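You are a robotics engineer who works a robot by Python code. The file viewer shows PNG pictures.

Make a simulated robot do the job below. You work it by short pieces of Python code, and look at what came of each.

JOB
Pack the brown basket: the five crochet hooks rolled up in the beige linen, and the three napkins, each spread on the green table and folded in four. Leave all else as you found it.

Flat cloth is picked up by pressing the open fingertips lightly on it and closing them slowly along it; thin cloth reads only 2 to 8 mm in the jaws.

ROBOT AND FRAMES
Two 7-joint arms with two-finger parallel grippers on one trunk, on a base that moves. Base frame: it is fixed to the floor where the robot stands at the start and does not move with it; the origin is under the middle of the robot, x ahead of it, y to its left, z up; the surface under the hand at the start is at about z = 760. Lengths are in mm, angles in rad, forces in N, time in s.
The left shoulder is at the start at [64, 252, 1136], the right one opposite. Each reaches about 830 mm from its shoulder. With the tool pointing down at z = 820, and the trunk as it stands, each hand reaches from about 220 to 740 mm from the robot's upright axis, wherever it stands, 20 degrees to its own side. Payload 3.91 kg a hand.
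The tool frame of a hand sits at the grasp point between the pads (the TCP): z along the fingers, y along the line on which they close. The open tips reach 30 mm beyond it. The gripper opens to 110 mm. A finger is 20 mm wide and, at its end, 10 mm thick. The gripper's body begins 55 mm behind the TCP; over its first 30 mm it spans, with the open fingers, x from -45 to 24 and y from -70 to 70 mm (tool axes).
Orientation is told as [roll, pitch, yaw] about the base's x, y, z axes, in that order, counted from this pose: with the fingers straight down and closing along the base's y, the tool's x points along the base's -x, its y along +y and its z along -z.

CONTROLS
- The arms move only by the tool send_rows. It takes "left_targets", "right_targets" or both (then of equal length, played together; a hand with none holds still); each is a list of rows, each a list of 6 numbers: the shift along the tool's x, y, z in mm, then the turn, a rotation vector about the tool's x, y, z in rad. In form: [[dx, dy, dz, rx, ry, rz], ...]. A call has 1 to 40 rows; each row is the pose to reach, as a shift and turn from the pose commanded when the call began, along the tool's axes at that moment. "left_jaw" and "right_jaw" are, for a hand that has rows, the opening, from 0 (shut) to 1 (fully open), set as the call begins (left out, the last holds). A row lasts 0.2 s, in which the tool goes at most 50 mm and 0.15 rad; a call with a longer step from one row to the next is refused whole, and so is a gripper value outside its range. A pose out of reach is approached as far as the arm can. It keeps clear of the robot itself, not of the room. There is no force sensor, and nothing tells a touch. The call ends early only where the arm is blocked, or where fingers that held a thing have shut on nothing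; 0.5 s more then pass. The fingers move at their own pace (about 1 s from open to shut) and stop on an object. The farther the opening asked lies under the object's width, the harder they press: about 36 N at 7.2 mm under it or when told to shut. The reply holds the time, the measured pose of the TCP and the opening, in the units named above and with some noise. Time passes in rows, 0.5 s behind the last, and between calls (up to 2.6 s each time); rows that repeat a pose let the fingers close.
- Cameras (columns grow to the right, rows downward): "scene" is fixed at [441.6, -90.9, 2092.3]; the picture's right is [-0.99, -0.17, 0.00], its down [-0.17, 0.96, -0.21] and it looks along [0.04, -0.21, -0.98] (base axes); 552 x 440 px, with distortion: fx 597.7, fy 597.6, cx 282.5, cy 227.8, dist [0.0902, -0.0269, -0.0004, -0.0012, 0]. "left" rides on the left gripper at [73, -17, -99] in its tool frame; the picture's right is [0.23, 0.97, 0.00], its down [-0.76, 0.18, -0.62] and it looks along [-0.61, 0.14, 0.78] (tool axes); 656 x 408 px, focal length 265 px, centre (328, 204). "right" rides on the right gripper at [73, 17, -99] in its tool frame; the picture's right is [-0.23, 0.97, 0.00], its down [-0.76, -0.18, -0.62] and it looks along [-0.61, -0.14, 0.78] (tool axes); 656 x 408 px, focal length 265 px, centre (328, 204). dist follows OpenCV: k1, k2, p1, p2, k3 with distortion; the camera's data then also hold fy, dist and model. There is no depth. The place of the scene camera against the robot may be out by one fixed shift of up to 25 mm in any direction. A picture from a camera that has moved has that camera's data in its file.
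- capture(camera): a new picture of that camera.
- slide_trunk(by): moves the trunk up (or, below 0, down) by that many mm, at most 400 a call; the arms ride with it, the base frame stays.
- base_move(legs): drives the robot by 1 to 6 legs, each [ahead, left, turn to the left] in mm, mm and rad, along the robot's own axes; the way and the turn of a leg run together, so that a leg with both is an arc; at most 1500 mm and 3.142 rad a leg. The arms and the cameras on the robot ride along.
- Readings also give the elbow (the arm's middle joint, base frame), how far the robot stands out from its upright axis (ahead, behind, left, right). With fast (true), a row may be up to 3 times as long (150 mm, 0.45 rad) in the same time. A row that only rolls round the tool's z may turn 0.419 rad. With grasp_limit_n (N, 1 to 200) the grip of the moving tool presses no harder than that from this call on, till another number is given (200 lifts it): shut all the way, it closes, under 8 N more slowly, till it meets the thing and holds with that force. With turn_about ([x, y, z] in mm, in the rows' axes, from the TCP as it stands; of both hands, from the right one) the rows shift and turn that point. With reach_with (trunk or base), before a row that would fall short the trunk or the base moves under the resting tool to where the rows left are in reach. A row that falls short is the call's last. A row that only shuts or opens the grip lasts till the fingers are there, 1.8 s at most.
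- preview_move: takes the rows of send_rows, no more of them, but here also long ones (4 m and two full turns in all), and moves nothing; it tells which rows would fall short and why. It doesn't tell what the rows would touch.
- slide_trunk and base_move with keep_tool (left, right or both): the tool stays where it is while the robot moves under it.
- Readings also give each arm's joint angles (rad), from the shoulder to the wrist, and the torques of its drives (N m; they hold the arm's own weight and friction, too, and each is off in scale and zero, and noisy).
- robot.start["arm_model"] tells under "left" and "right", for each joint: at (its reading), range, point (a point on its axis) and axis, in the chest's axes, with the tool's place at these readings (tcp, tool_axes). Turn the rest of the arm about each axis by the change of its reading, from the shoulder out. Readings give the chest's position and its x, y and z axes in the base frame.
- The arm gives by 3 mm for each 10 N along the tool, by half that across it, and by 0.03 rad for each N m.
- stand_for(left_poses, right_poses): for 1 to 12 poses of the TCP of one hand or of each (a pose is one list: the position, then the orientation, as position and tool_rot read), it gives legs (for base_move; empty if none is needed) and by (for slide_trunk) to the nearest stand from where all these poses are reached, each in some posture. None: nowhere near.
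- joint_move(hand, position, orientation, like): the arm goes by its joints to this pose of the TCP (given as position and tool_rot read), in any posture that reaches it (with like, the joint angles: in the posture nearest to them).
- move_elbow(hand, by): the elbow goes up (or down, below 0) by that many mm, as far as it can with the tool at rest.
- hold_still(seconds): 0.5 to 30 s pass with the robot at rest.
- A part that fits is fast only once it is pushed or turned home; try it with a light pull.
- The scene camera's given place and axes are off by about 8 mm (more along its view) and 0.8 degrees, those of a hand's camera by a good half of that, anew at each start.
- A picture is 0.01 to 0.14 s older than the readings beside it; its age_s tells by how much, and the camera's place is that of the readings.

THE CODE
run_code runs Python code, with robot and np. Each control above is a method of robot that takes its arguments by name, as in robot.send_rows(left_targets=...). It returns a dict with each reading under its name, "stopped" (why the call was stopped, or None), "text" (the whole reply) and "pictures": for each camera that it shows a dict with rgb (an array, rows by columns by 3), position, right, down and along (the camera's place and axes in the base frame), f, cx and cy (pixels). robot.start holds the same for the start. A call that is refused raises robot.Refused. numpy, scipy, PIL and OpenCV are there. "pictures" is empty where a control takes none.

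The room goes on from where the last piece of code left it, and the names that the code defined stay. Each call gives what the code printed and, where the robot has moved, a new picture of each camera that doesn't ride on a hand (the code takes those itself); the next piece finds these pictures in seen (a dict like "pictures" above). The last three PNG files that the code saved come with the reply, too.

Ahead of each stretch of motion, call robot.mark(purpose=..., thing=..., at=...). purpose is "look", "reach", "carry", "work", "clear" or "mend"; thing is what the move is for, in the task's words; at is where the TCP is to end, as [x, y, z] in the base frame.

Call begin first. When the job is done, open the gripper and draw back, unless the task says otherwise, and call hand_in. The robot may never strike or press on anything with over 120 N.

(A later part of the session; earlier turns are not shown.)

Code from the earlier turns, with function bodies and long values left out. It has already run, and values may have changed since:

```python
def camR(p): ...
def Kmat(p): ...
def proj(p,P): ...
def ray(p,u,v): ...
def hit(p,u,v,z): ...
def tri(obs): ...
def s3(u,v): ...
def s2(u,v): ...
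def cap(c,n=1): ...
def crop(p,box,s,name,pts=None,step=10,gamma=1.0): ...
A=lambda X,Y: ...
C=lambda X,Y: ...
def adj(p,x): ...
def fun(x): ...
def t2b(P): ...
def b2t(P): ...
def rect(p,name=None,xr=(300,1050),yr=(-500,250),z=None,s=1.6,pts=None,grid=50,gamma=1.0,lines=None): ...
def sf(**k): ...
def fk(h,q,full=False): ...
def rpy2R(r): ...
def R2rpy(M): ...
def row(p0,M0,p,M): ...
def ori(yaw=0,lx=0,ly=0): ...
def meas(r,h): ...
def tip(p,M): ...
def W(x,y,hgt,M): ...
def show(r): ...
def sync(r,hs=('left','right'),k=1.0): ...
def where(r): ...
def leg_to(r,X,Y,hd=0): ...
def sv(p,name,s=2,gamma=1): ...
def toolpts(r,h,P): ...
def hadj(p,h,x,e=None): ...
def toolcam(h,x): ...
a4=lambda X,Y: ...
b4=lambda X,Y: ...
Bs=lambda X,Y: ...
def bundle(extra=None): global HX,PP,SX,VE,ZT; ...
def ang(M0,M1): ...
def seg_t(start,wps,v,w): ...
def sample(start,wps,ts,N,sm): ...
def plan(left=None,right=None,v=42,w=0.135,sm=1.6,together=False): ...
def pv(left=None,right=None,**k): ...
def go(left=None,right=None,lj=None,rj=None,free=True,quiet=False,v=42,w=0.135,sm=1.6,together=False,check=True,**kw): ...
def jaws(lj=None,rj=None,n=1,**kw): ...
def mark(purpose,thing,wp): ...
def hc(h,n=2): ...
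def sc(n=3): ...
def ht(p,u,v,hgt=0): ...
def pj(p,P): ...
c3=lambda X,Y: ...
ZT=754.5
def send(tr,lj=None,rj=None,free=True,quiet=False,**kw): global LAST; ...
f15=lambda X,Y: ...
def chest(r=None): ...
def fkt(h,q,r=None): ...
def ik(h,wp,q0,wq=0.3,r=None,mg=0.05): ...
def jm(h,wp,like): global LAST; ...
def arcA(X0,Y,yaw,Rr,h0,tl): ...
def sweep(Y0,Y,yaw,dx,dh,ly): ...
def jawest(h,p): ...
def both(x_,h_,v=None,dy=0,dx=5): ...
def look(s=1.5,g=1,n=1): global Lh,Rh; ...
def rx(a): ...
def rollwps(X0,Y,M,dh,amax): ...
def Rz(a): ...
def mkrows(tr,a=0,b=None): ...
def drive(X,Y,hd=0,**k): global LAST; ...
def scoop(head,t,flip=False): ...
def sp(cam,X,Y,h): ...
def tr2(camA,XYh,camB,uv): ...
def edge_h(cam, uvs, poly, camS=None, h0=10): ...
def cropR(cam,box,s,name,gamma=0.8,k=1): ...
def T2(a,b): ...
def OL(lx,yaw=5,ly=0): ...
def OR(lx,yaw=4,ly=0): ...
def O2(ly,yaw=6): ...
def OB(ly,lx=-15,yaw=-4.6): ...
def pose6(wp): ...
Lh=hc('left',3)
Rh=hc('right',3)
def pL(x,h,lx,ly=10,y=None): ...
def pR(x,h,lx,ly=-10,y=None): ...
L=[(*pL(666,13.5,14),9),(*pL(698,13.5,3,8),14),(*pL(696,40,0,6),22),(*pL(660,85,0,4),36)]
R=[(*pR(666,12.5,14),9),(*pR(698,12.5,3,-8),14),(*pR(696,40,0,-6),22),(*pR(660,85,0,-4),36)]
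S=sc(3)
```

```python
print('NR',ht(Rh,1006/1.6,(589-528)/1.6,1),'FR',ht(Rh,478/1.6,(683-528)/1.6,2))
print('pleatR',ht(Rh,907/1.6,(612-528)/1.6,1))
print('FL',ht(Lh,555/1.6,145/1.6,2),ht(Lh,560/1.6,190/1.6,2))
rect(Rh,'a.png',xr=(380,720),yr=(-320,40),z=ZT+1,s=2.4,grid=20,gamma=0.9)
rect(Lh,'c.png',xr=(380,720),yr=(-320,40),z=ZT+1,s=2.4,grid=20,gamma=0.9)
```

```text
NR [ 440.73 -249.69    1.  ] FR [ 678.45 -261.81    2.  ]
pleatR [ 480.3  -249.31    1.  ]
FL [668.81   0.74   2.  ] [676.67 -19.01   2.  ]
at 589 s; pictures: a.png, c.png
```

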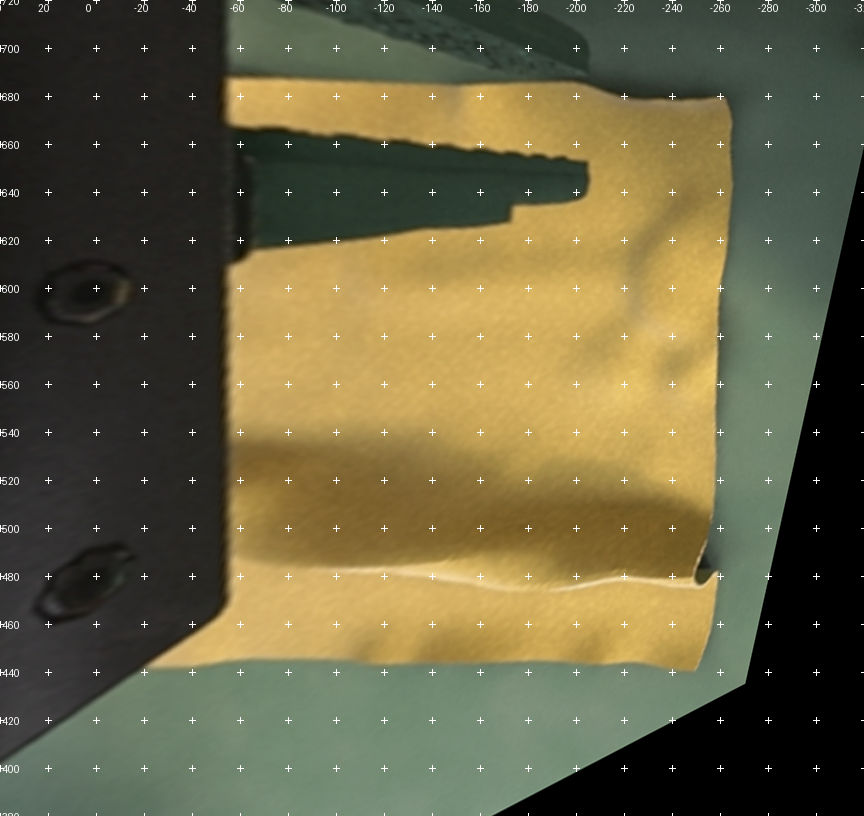

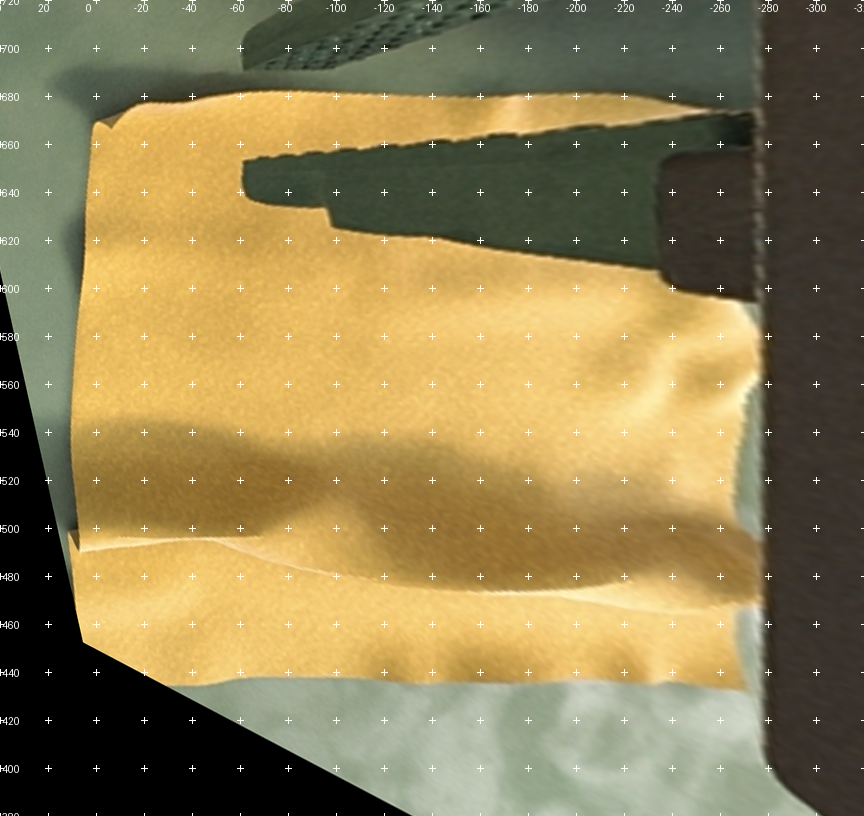

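```python
ML=ori(-90,lx=5); MR=ori(90,lx=5)
L=[W(520,-26,75,ori(-90,lx=3,ly=2)),(*W(444,-32,32,ML),30),(*W(442,-32,10,ML),14),(*W(442,-32,3.2,ML),6)]
R=[W(520,-222,78,ori(90,lx=3,ly=-2)),(*W(451,-208,35,MR),30),(*W(449,-208,13,MR),14),(*W(449,-208,6,MR),6)]
L2=[(*W(414,-32,3.2,ML),8)]
R2=[(*W(414,-208,6,MR),8)]
mark('reach','yellow napkin (spread)',L[-1])
r=go(L,R,together=True)
look(1.6,0.8,2)
```

```text
left tip [441.4 -32.2   7.1] err [-0.9 -0.2  3.9] w 20.0 elbow [ 533.  189. 1183.] q [ 2.23  0.06 -2.28  2.09  1.48 -0.84  0.39]
right tip [ 448.3 -208.     8.3] err [-0.8 -0.   2.3] w 20.2 elbow [ 440. -514. 1015.] q [ 1.57  0.74 -1.64  2.28  1.15 -1.51 -0.01]
at 592 s; pictures: scene, a.png
```

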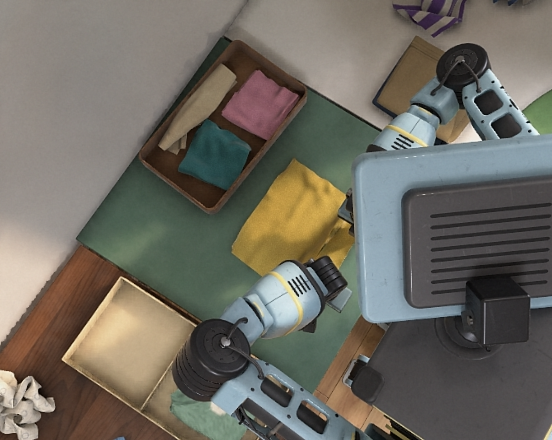

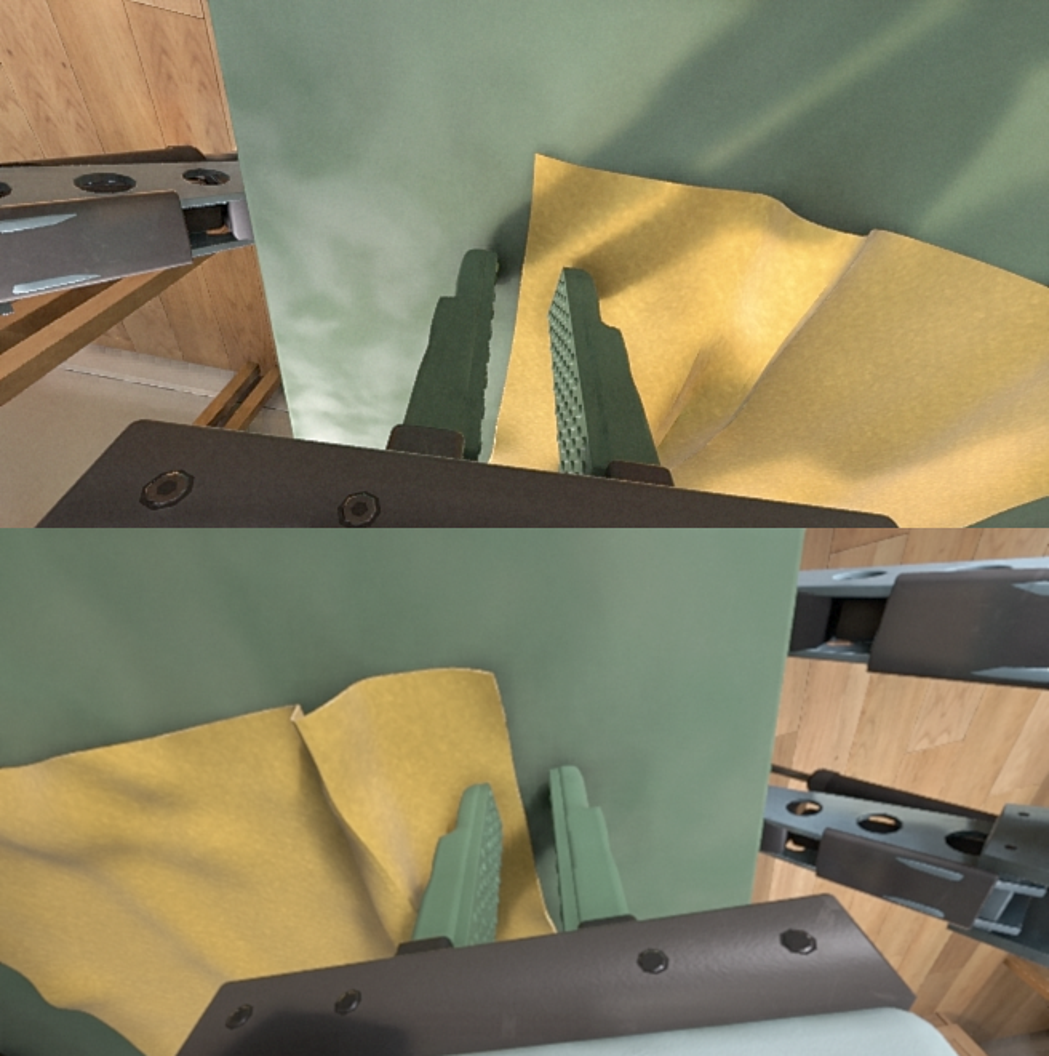

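```python
L2=[(*W(436,-32,4.6,ML),6),(*W(413,-32,4.6,ML),8)]
R2=[(*W(442,-208,6.2,MR),7),(*W(415,-208,6.2,MR),8)]
mark('work','yellow napkin (smooth out)',L2[-1])
r=go(L2,R2,together=True)
look(1.6,0.8,2)
S=sc(3); rect(S,'b.png',xr=(350,800),yr=(-350,100),z=ZT+3,s=2,grid=50)
```

```text
left tip [414.2 -32.2   7.2] err [ 0.8 -0.2  2.6] w 20.4 elbow [ 534.  178. 1183.] q [ 2.23  0.02 -2.28  2.16  1.41 -0.84  0.52]
right tip [ 415.4 -207.7    8.2] err [0.2 0.3 2. ] w 20.3 elbow [ 435. -516. 1007.] q [ 1.53  0.75 -1.66  2.37  1.08 -1.53  0.08]
at 594 s; pictures: scene, a.png, b.png
```

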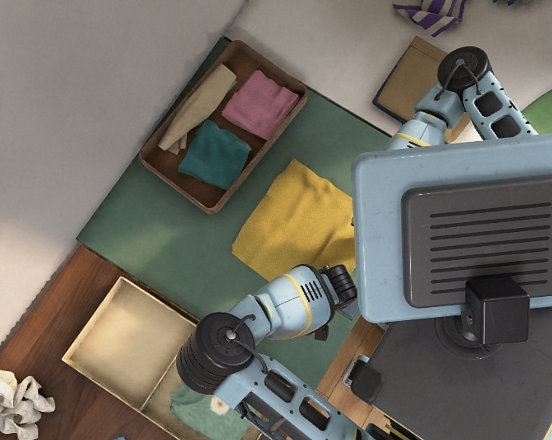

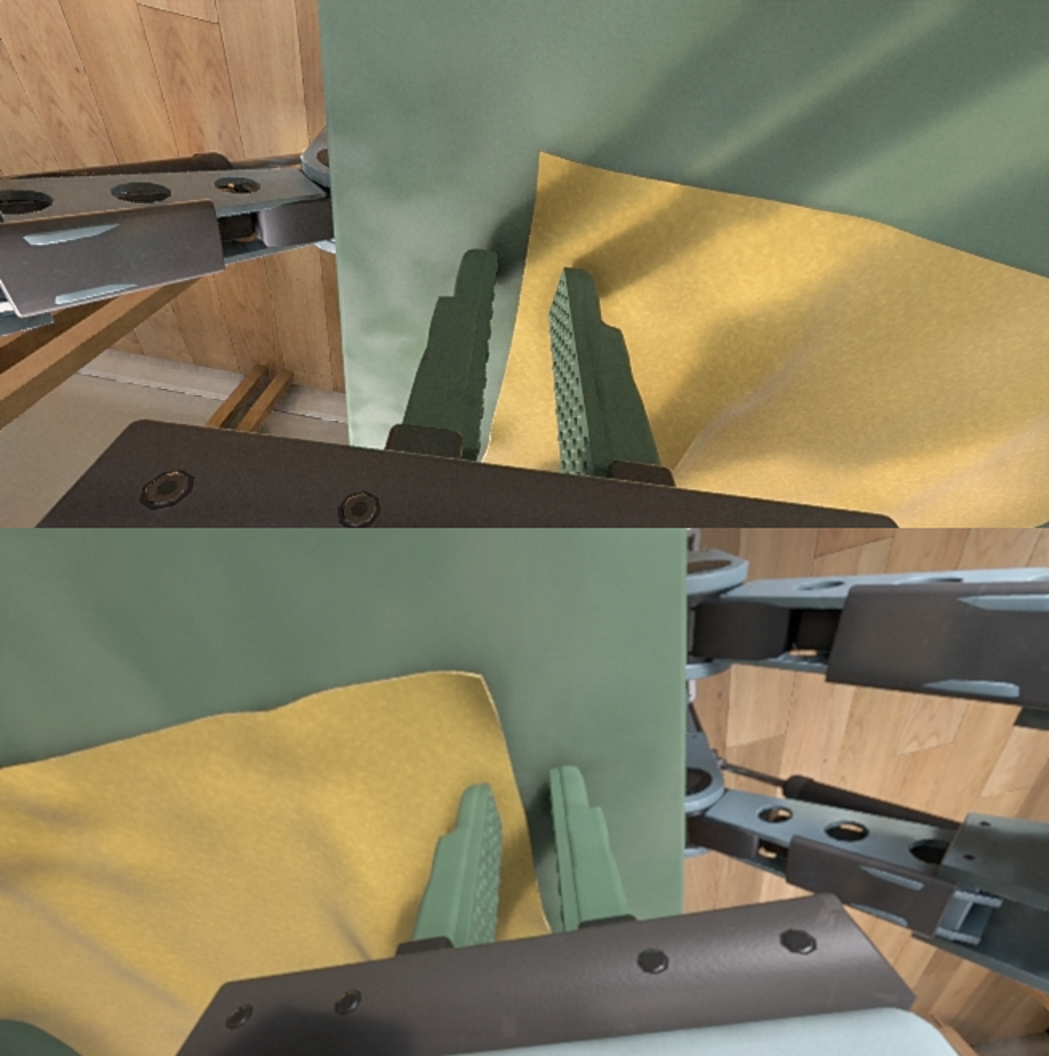

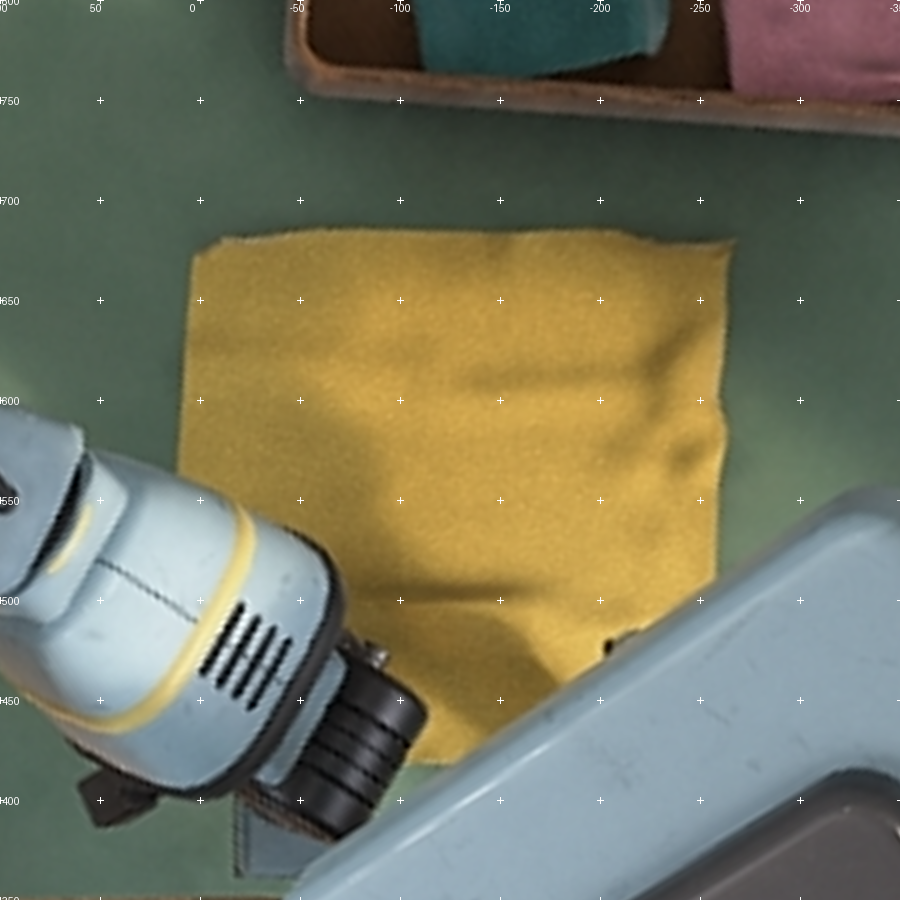

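```python
print(ht(Lh,541/1.6,152/1.6,1),ht(Rh,484/1.6,(675-528)/1.6,3))
L=[(*W(414,-31,22,ori(-90,lx=4)),14),(*W(426,-10,42,OL(-3,0)),18)]
R=[(*W(416,-210,25,ori(90,lx=4)),14),(*W(432,-236,45,OR(-3,0)),18)]
mark('reach','yellow napkin (near corners)',L[-1])
r=go(L,R,together=True)
look(1.6,0.8,3)
S=sc(3); rect(S,'b.png',xr=(350,800),yr=(-350,100),z=ZT+1,s=2,grid=50)
```

```text
[409.94   7.85   1.  ] [ 417.77 -250.69    3.  ]
left tip [426.6 -10.4  41.7] err [ 0.7 -0.3 -0.3] w 20.2 elbow [ 527.  195. 1218.] q [ 2.34  0.08 -2.26  2.3   1.29 -0.9   0.66]
right tip [ 432.7 -236.2   45.7] err [ 0.6 -0.1  0.7] w 20.2 elbow [ 420. -544. 1033.] q [ 1.6   0.86 -1.63  2.51  1.03 -1.58  0.09]
at 595 s; pictures: scene, a.png, b.png
```

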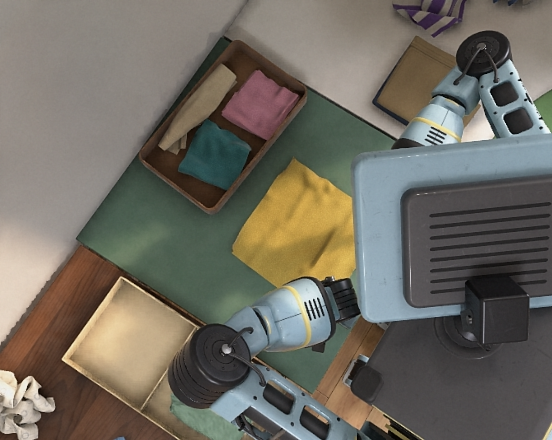

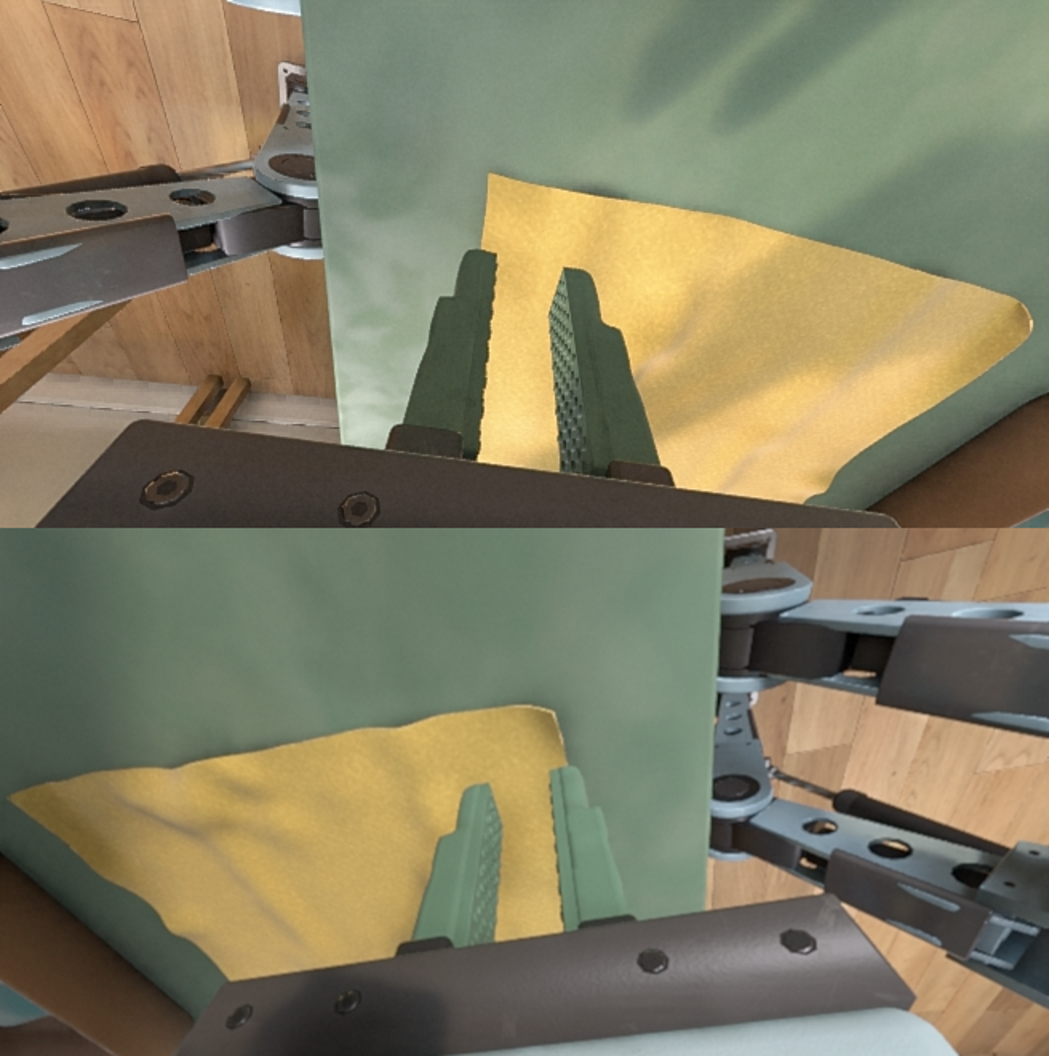

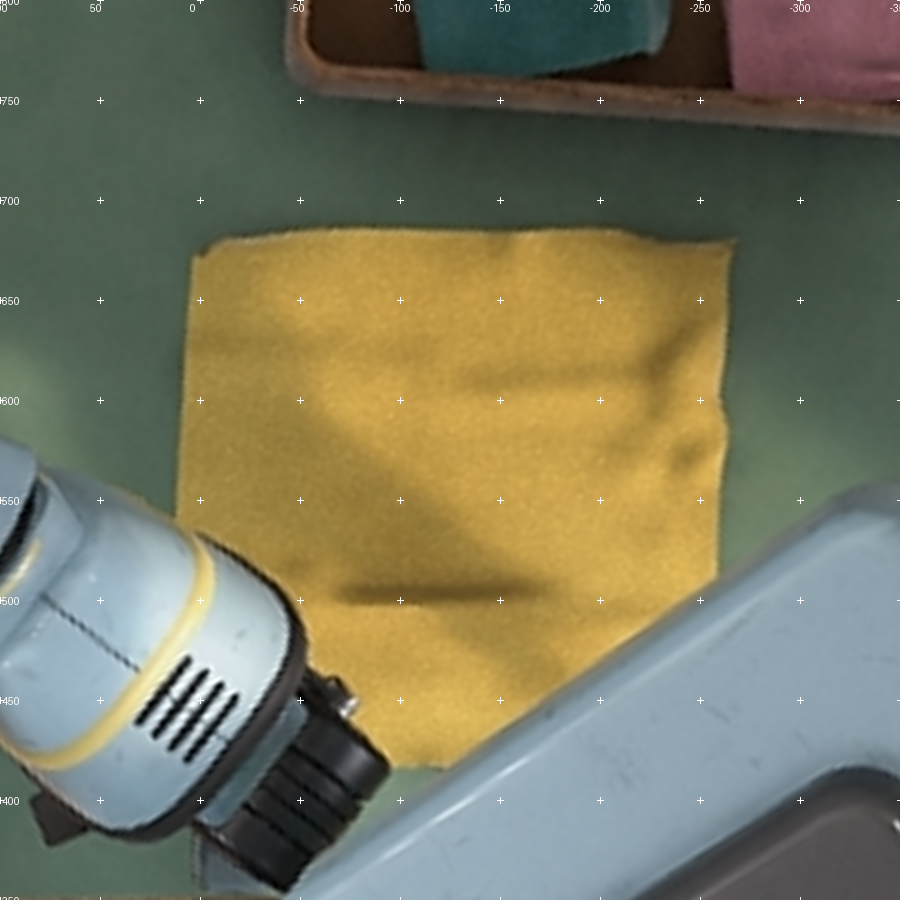

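```python
print('NL',ht(Lh,489/1.6,173/1.6,1),ht(Lh,482/1.6,245/1.6,1),'FL',ht(Lh,1030/1.6,322/1.6,3))
print('NR',[ht(Rh,556/1.6,(712-528)/1.6,h_) for h_ in (1,5,10)],ht(Rh,565/1.6,(765-528)/1.6,2),'FR',ht(Rh,10/1.6,(798-528)/1.6,2))
rect(Rh,'a.png',xr=(380,520),yr=(-300,-160),z=ZT+2,s=5,grid=10,gamma=0.9)
rect(Lh,'c.png',xr=(380,520),yr=(-100,40),z=ZT+1,s=5,grid=10,gamma=0.9)
```

```text
NL [410.75   9.28   1.  ] [412.78 -20.53   1.  ] FL [689.09  -9.22   3.  ]
NR [array([ 418.56, -249.26,    1.  ]), array([ 418.31, -250.69,    5.  ]), array([ 418.01, -252.48,   10.  ])] [ 418.63 -225.11    2.  ] FR [ 703.47 -260.49    2.  ]
at 595 s; pictures: a.png, c.png
```

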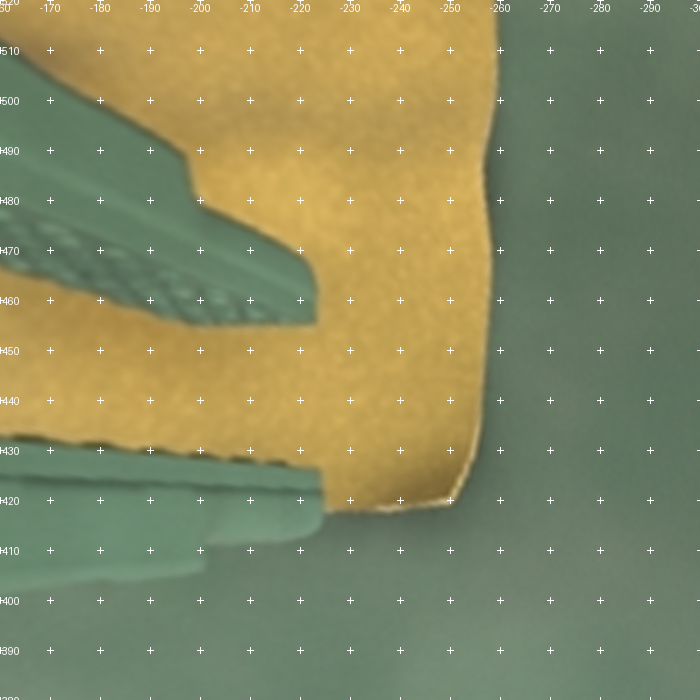

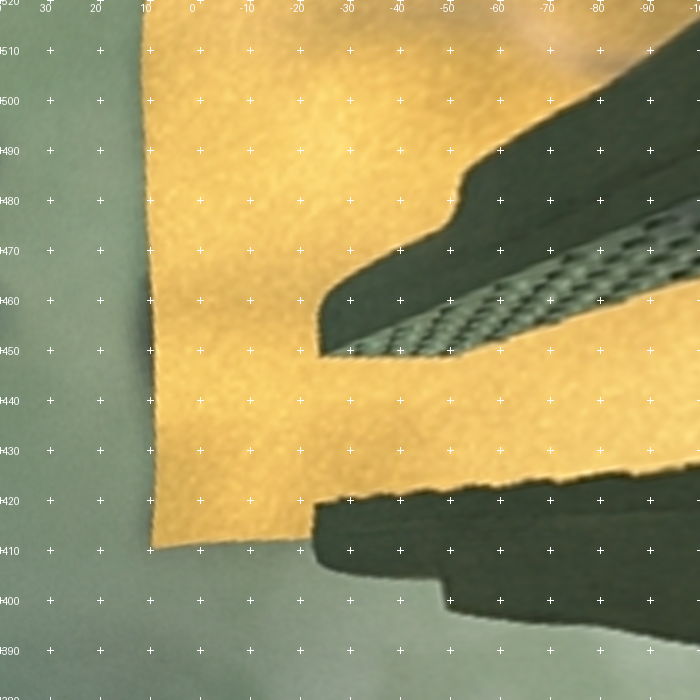

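```python
ML=OL(-3,0); MR=OR(-3,0)
L=[(*W(427.5,-7,14,ML),10),(*W(427.5,-7,3.4,ML),6)]
R=[(*W(434,-239,17,MR),10),(*W(434,-239,4.8,MR),6)]
mark('reach','yellow napkin (near corners)',L[-1])
r=go(L,R,lj=43,rj=43,together=True)
look(1.6,0.8,2)
```

```text
left tip [427.2  -7.2   6. ] err [-0.2 -0.2  2.6] w 43.0 elbow [ 533.  188. 1190.] q [ 2.26  0.05 -2.34  2.25  1.19 -0.88  0.69]
right tip [ 433.8 -239.5    6.8] err [-0.3 -0.4  2. ] w 43.0 elbow [ 413. -544. 1020.] q [ 1.55  0.86 -1.7   2.44  0.92 -1.5   0.05]
at 597 s; pictures: scene, a.png
```

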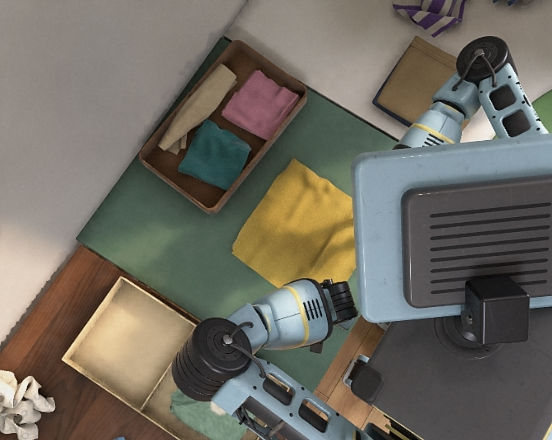

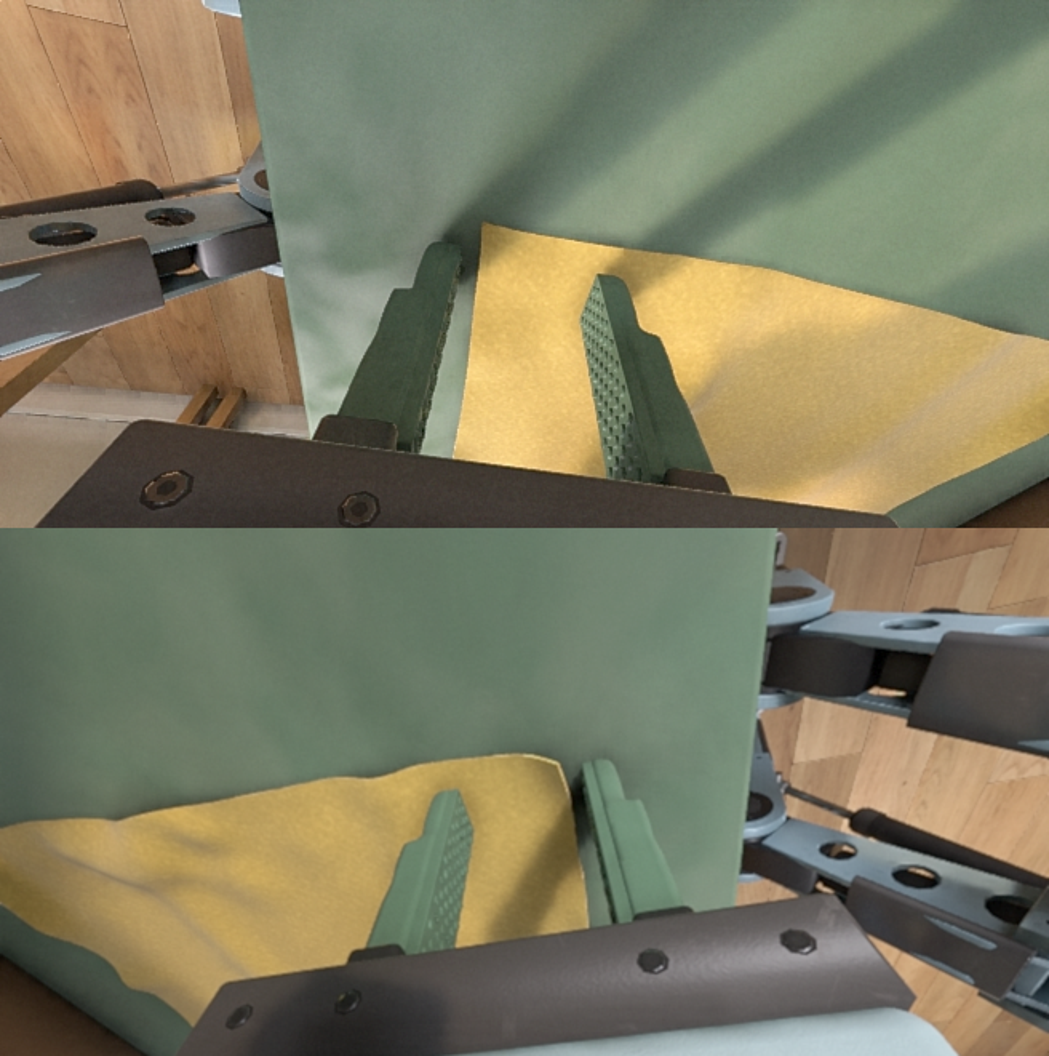

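```python
mark('work','yellow napkin (pinch near corners)',L[-1])
r=send({'left':[W(427.5,-7,3.0,ML)]*3,'right':[W(434,-239,4.1,MR)]*3},0,0,free=False,grasp_limit_n=7)
look(1.6,0.8,2)
```

```text
left tip [426.5  -7.3   5.4] err [-1.  -0.4  2.4] w 10.1 elbow [ 533.  186. 1189.] q [ 2.26  0.04 -2.34  2.25  1.18 -0.89  0.7 ]
right tip [ 433.3 -238.5    6.7] err [-0.7  0.6  2.6] w 8.5 elbow [ 413. -544. 1019.] q [ 1.54  0.86 -1.7   2.44  0.92 -1.5   0.05]
at 600 s; pictures: scene, a.png
```

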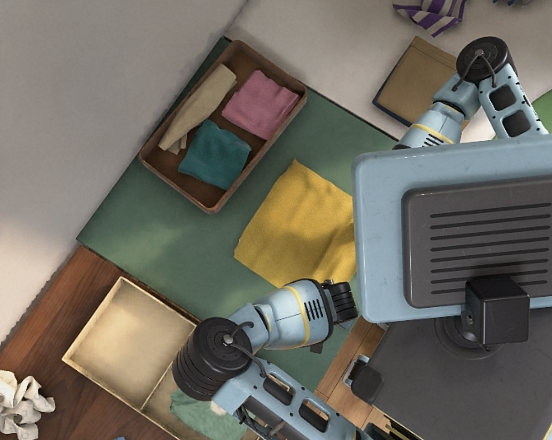

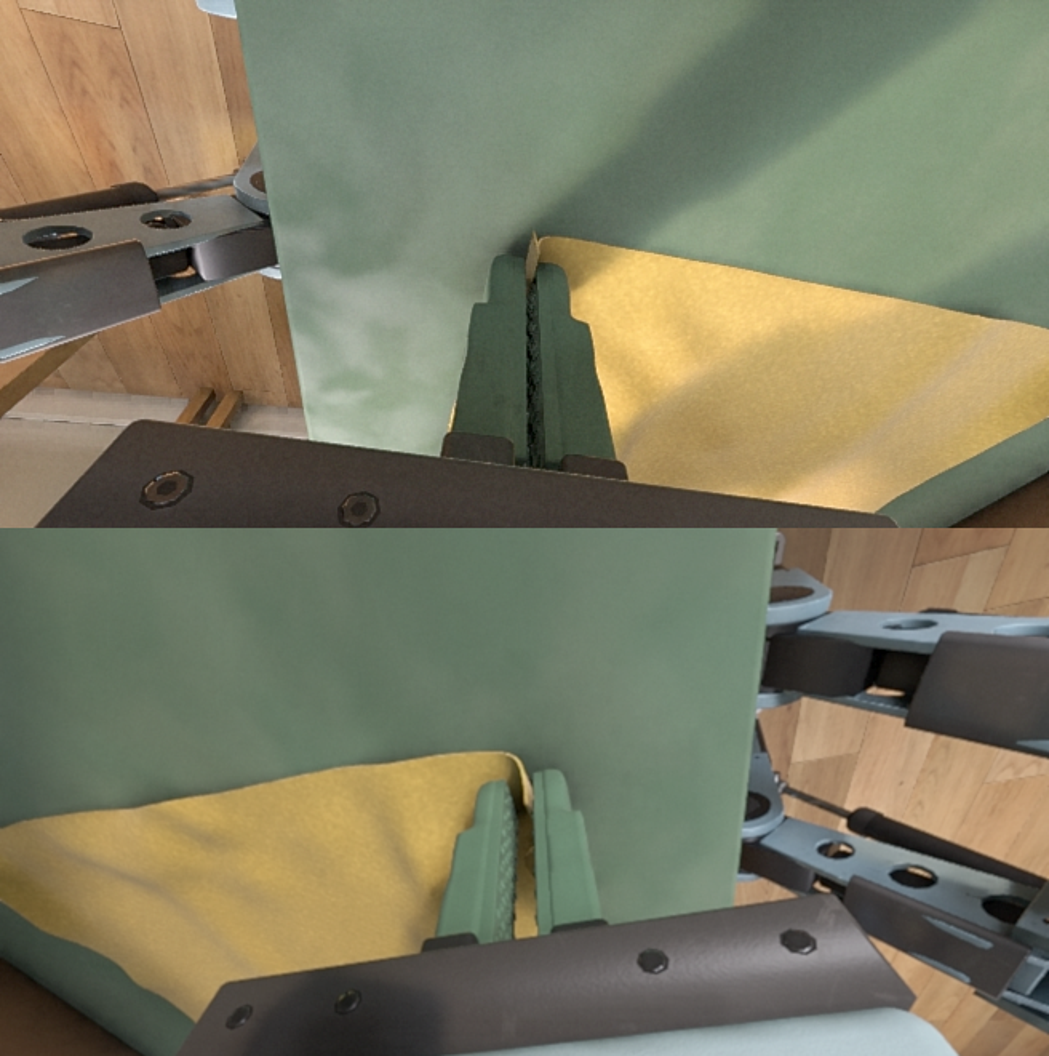

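```python
r=jaws(0,0,n=1,grasp_limit_n=25)
look(1.6,0.8,2)
S=sc(3); rect(S,'b.png',xr=(350,800),yr=(-350,100),z=ZT+1,s=2,grid=50)
```

```text
left tip [427.4  -7.    5.5] err [-0.1  0.1  2.5] w 2.1 elbow [ 533.  188. 1189.] q [ 2.26  0.05 -2.34  2.25  1.18 -0.88  0.7 ]
right tip [ 435.8 -238.5   10.3] err [1.5 0.5 6.1] w 2.2 elbow [ 414. -545. 1021.] q [ 1.55  0.86 -1.7   2.44  0.92 -1.51  0.05]
at 602 s; pictures: scene, a.png, b.png
```

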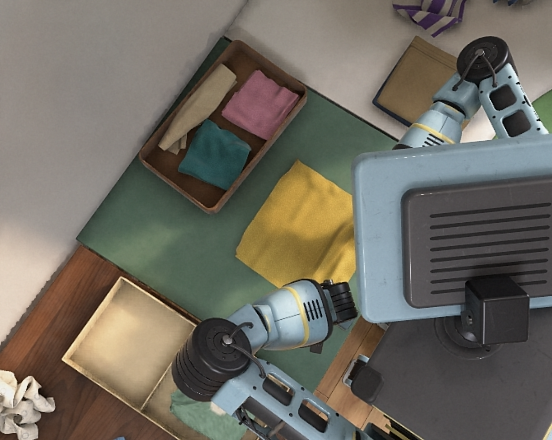

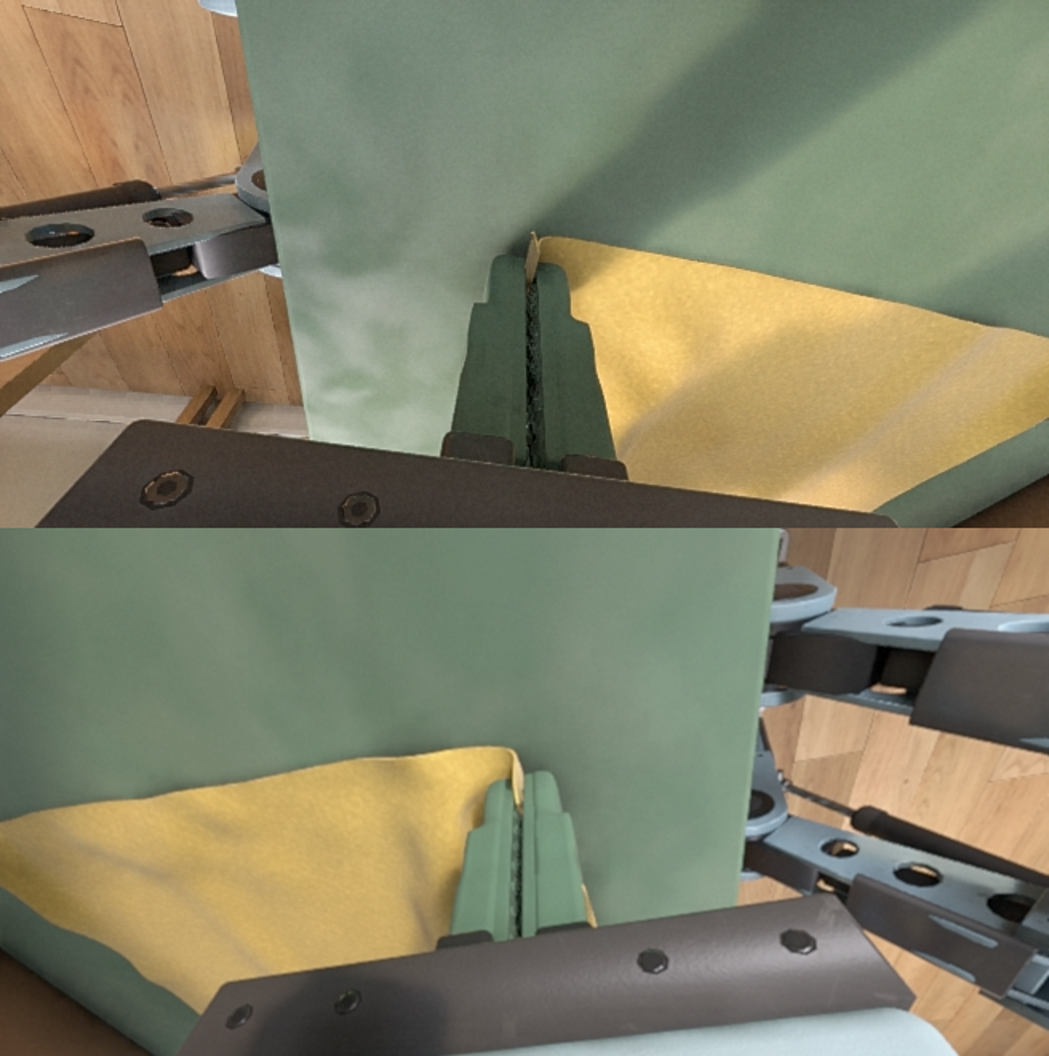

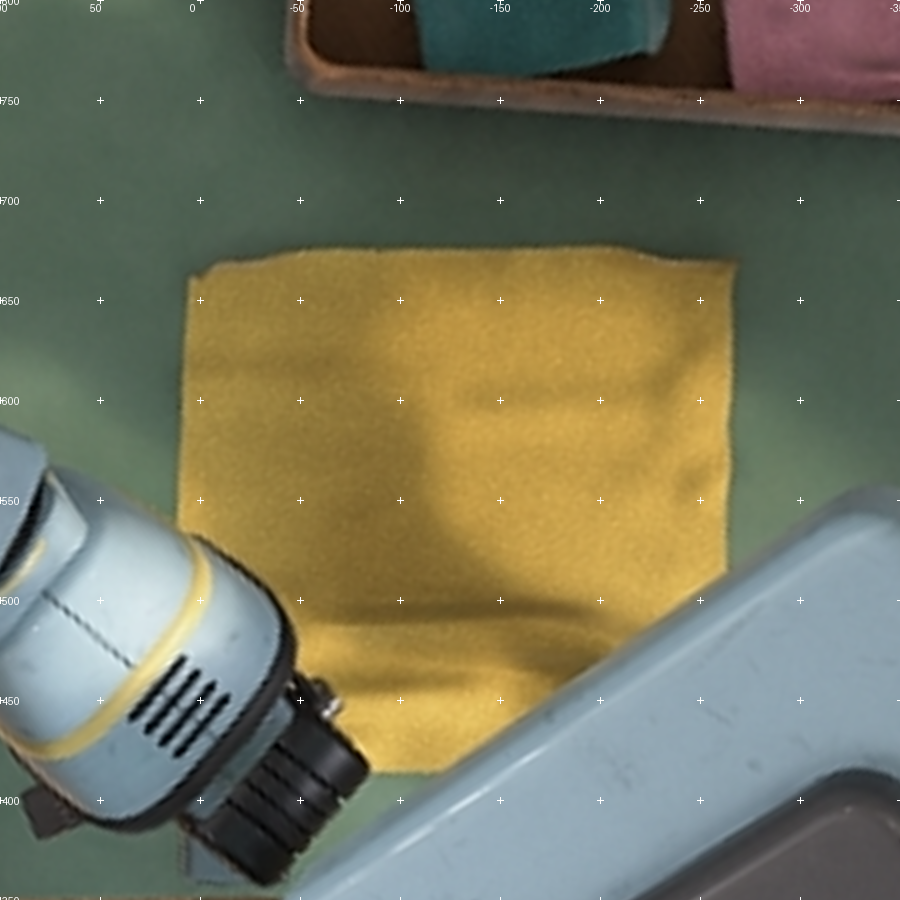

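```python
L=[(*W(430,-7,15,OL(-2,0)),10),(*W(440,-8,38,OL(0,0)),18),(*W(478,-9,85,OL(5,0)),28),(*W(540,-11,100,OL(12,0)),30),(*W(600,-13,66,OL(18,0)),28),(*W(632,-14,32,OL(20,0)),18)]
R=[(*W(436,-239,18,OR(-2,0)),10),(*W(446,-240,41,OR(0,0)),18),(*W(483,-241,88,OR(5,0)),28),(*W(544,-243,103,OR(12,0)),30),(*W(603,-245,69,OR(18,0)),28),(*W(634,-246,35,OR(20,0)),18)]
mark('work','yellow napkin (first fold)',L[-1])
r=go(L,R,together=True)
look(1.6,0.8,2)
S=sc(3); rect(S,'b.png',xr=(350,800),yr=(-350,100),z=ZT+3,s=2,grid=50)
```

```text
left tip [632.  -13.8  31.9] err [ 0.   0.1 -0.1] w 2.1 elbow [ 537.  205. 1129.] q [ 2.06  0.11 -2.1   1.19  2.11 -1.3  -0.67]
right tip [ 633.9 -246.1   35.4] err [-0.2 -0.1  0.4] w 1.8 elbow [ 490. -459. 1048.] q [ 1.73  0.55 -1.51  1.4   1.59 -1.65 -0.71]
at 605 s; pictures: scene, a.png, b.png
```

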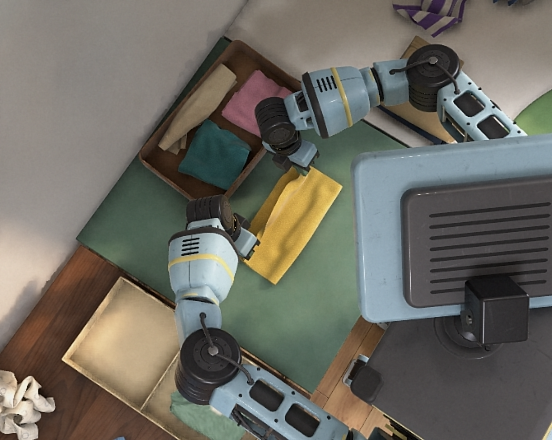

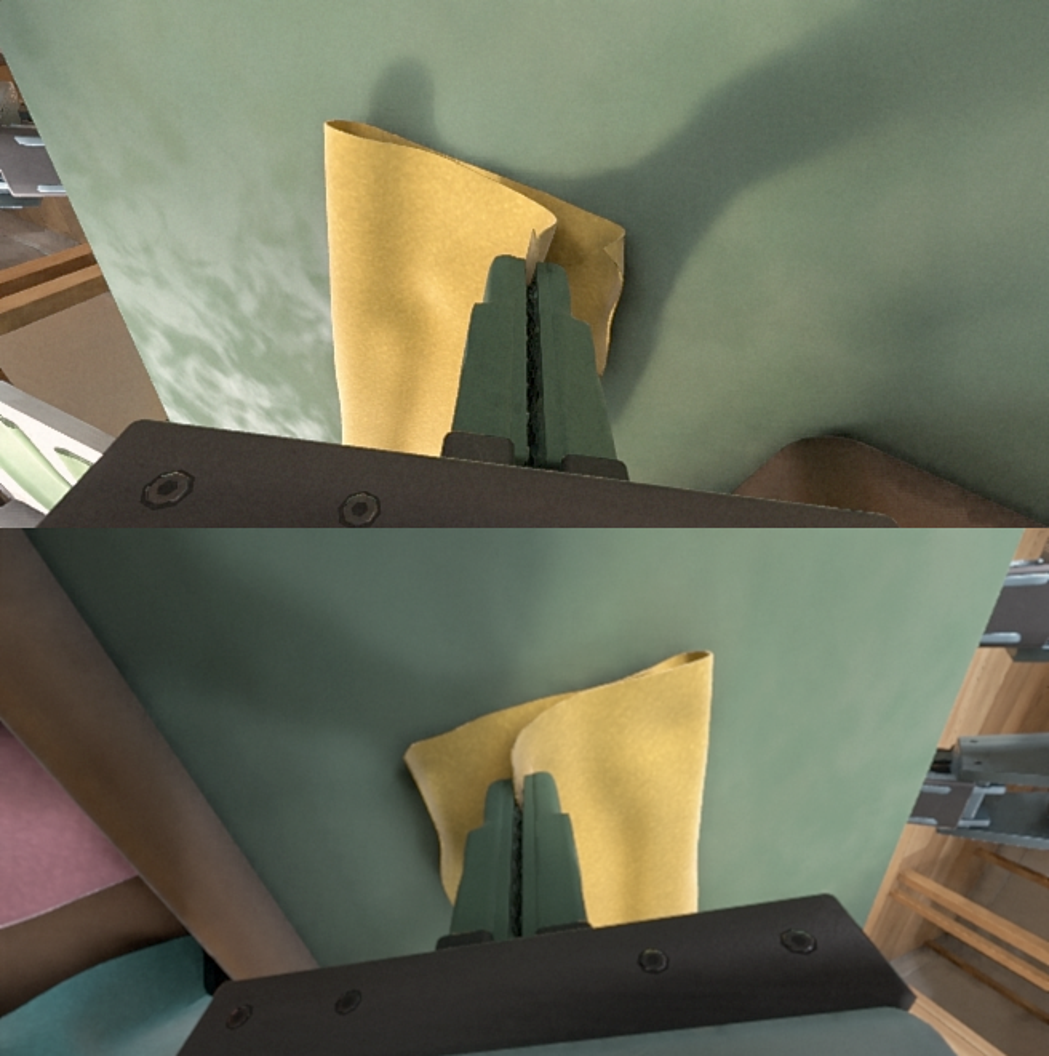

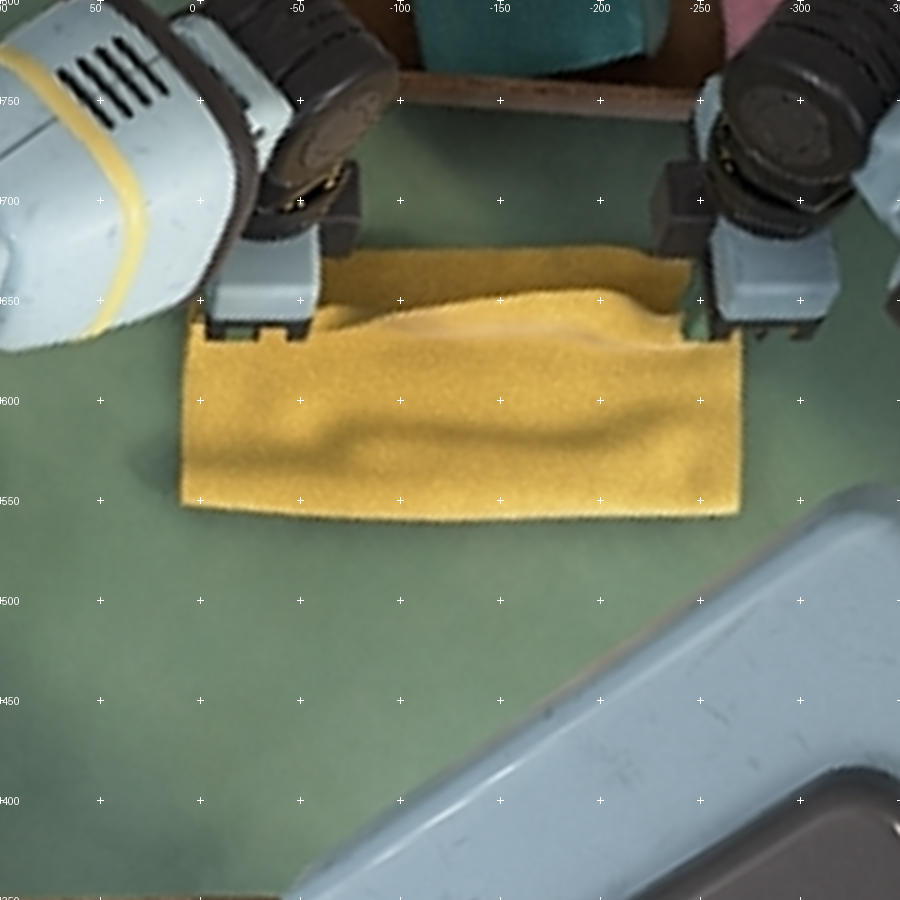

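```python
L=[(*W(641,-14,17,OL(12,0)),10)]
R=[(*W(645,-246,19.5,OR(12,0)),10)]
mark('work','yellow napkin (first fold)',L[-1])
r=go(L,R,together=True)
look(1.6,0.8,2)
S=sc(3); rect(S,'b.png',xr=(350,800),yr=(-350,100),z=ZT+3,s=2,grid=50)
```

```text
left tip [640.9 -14.2  17. ] err [-0.1 -0.2 -0. ] w 2.1 elbow [ 537.  209. 1138.] q [ 2.1   0.12 -2.16  1.29  2.02 -1.14 -0.58]
right tip [ 645.1 -246.    19.6] err [0.3 0.1 0.1] w 1.8 elbow [ 485. -468. 1044.] q [ 1.72  0.58 -1.52  1.48  1.48 -1.55 -0.67]
at 606 s; pictures: scene, a.png, b.png
```

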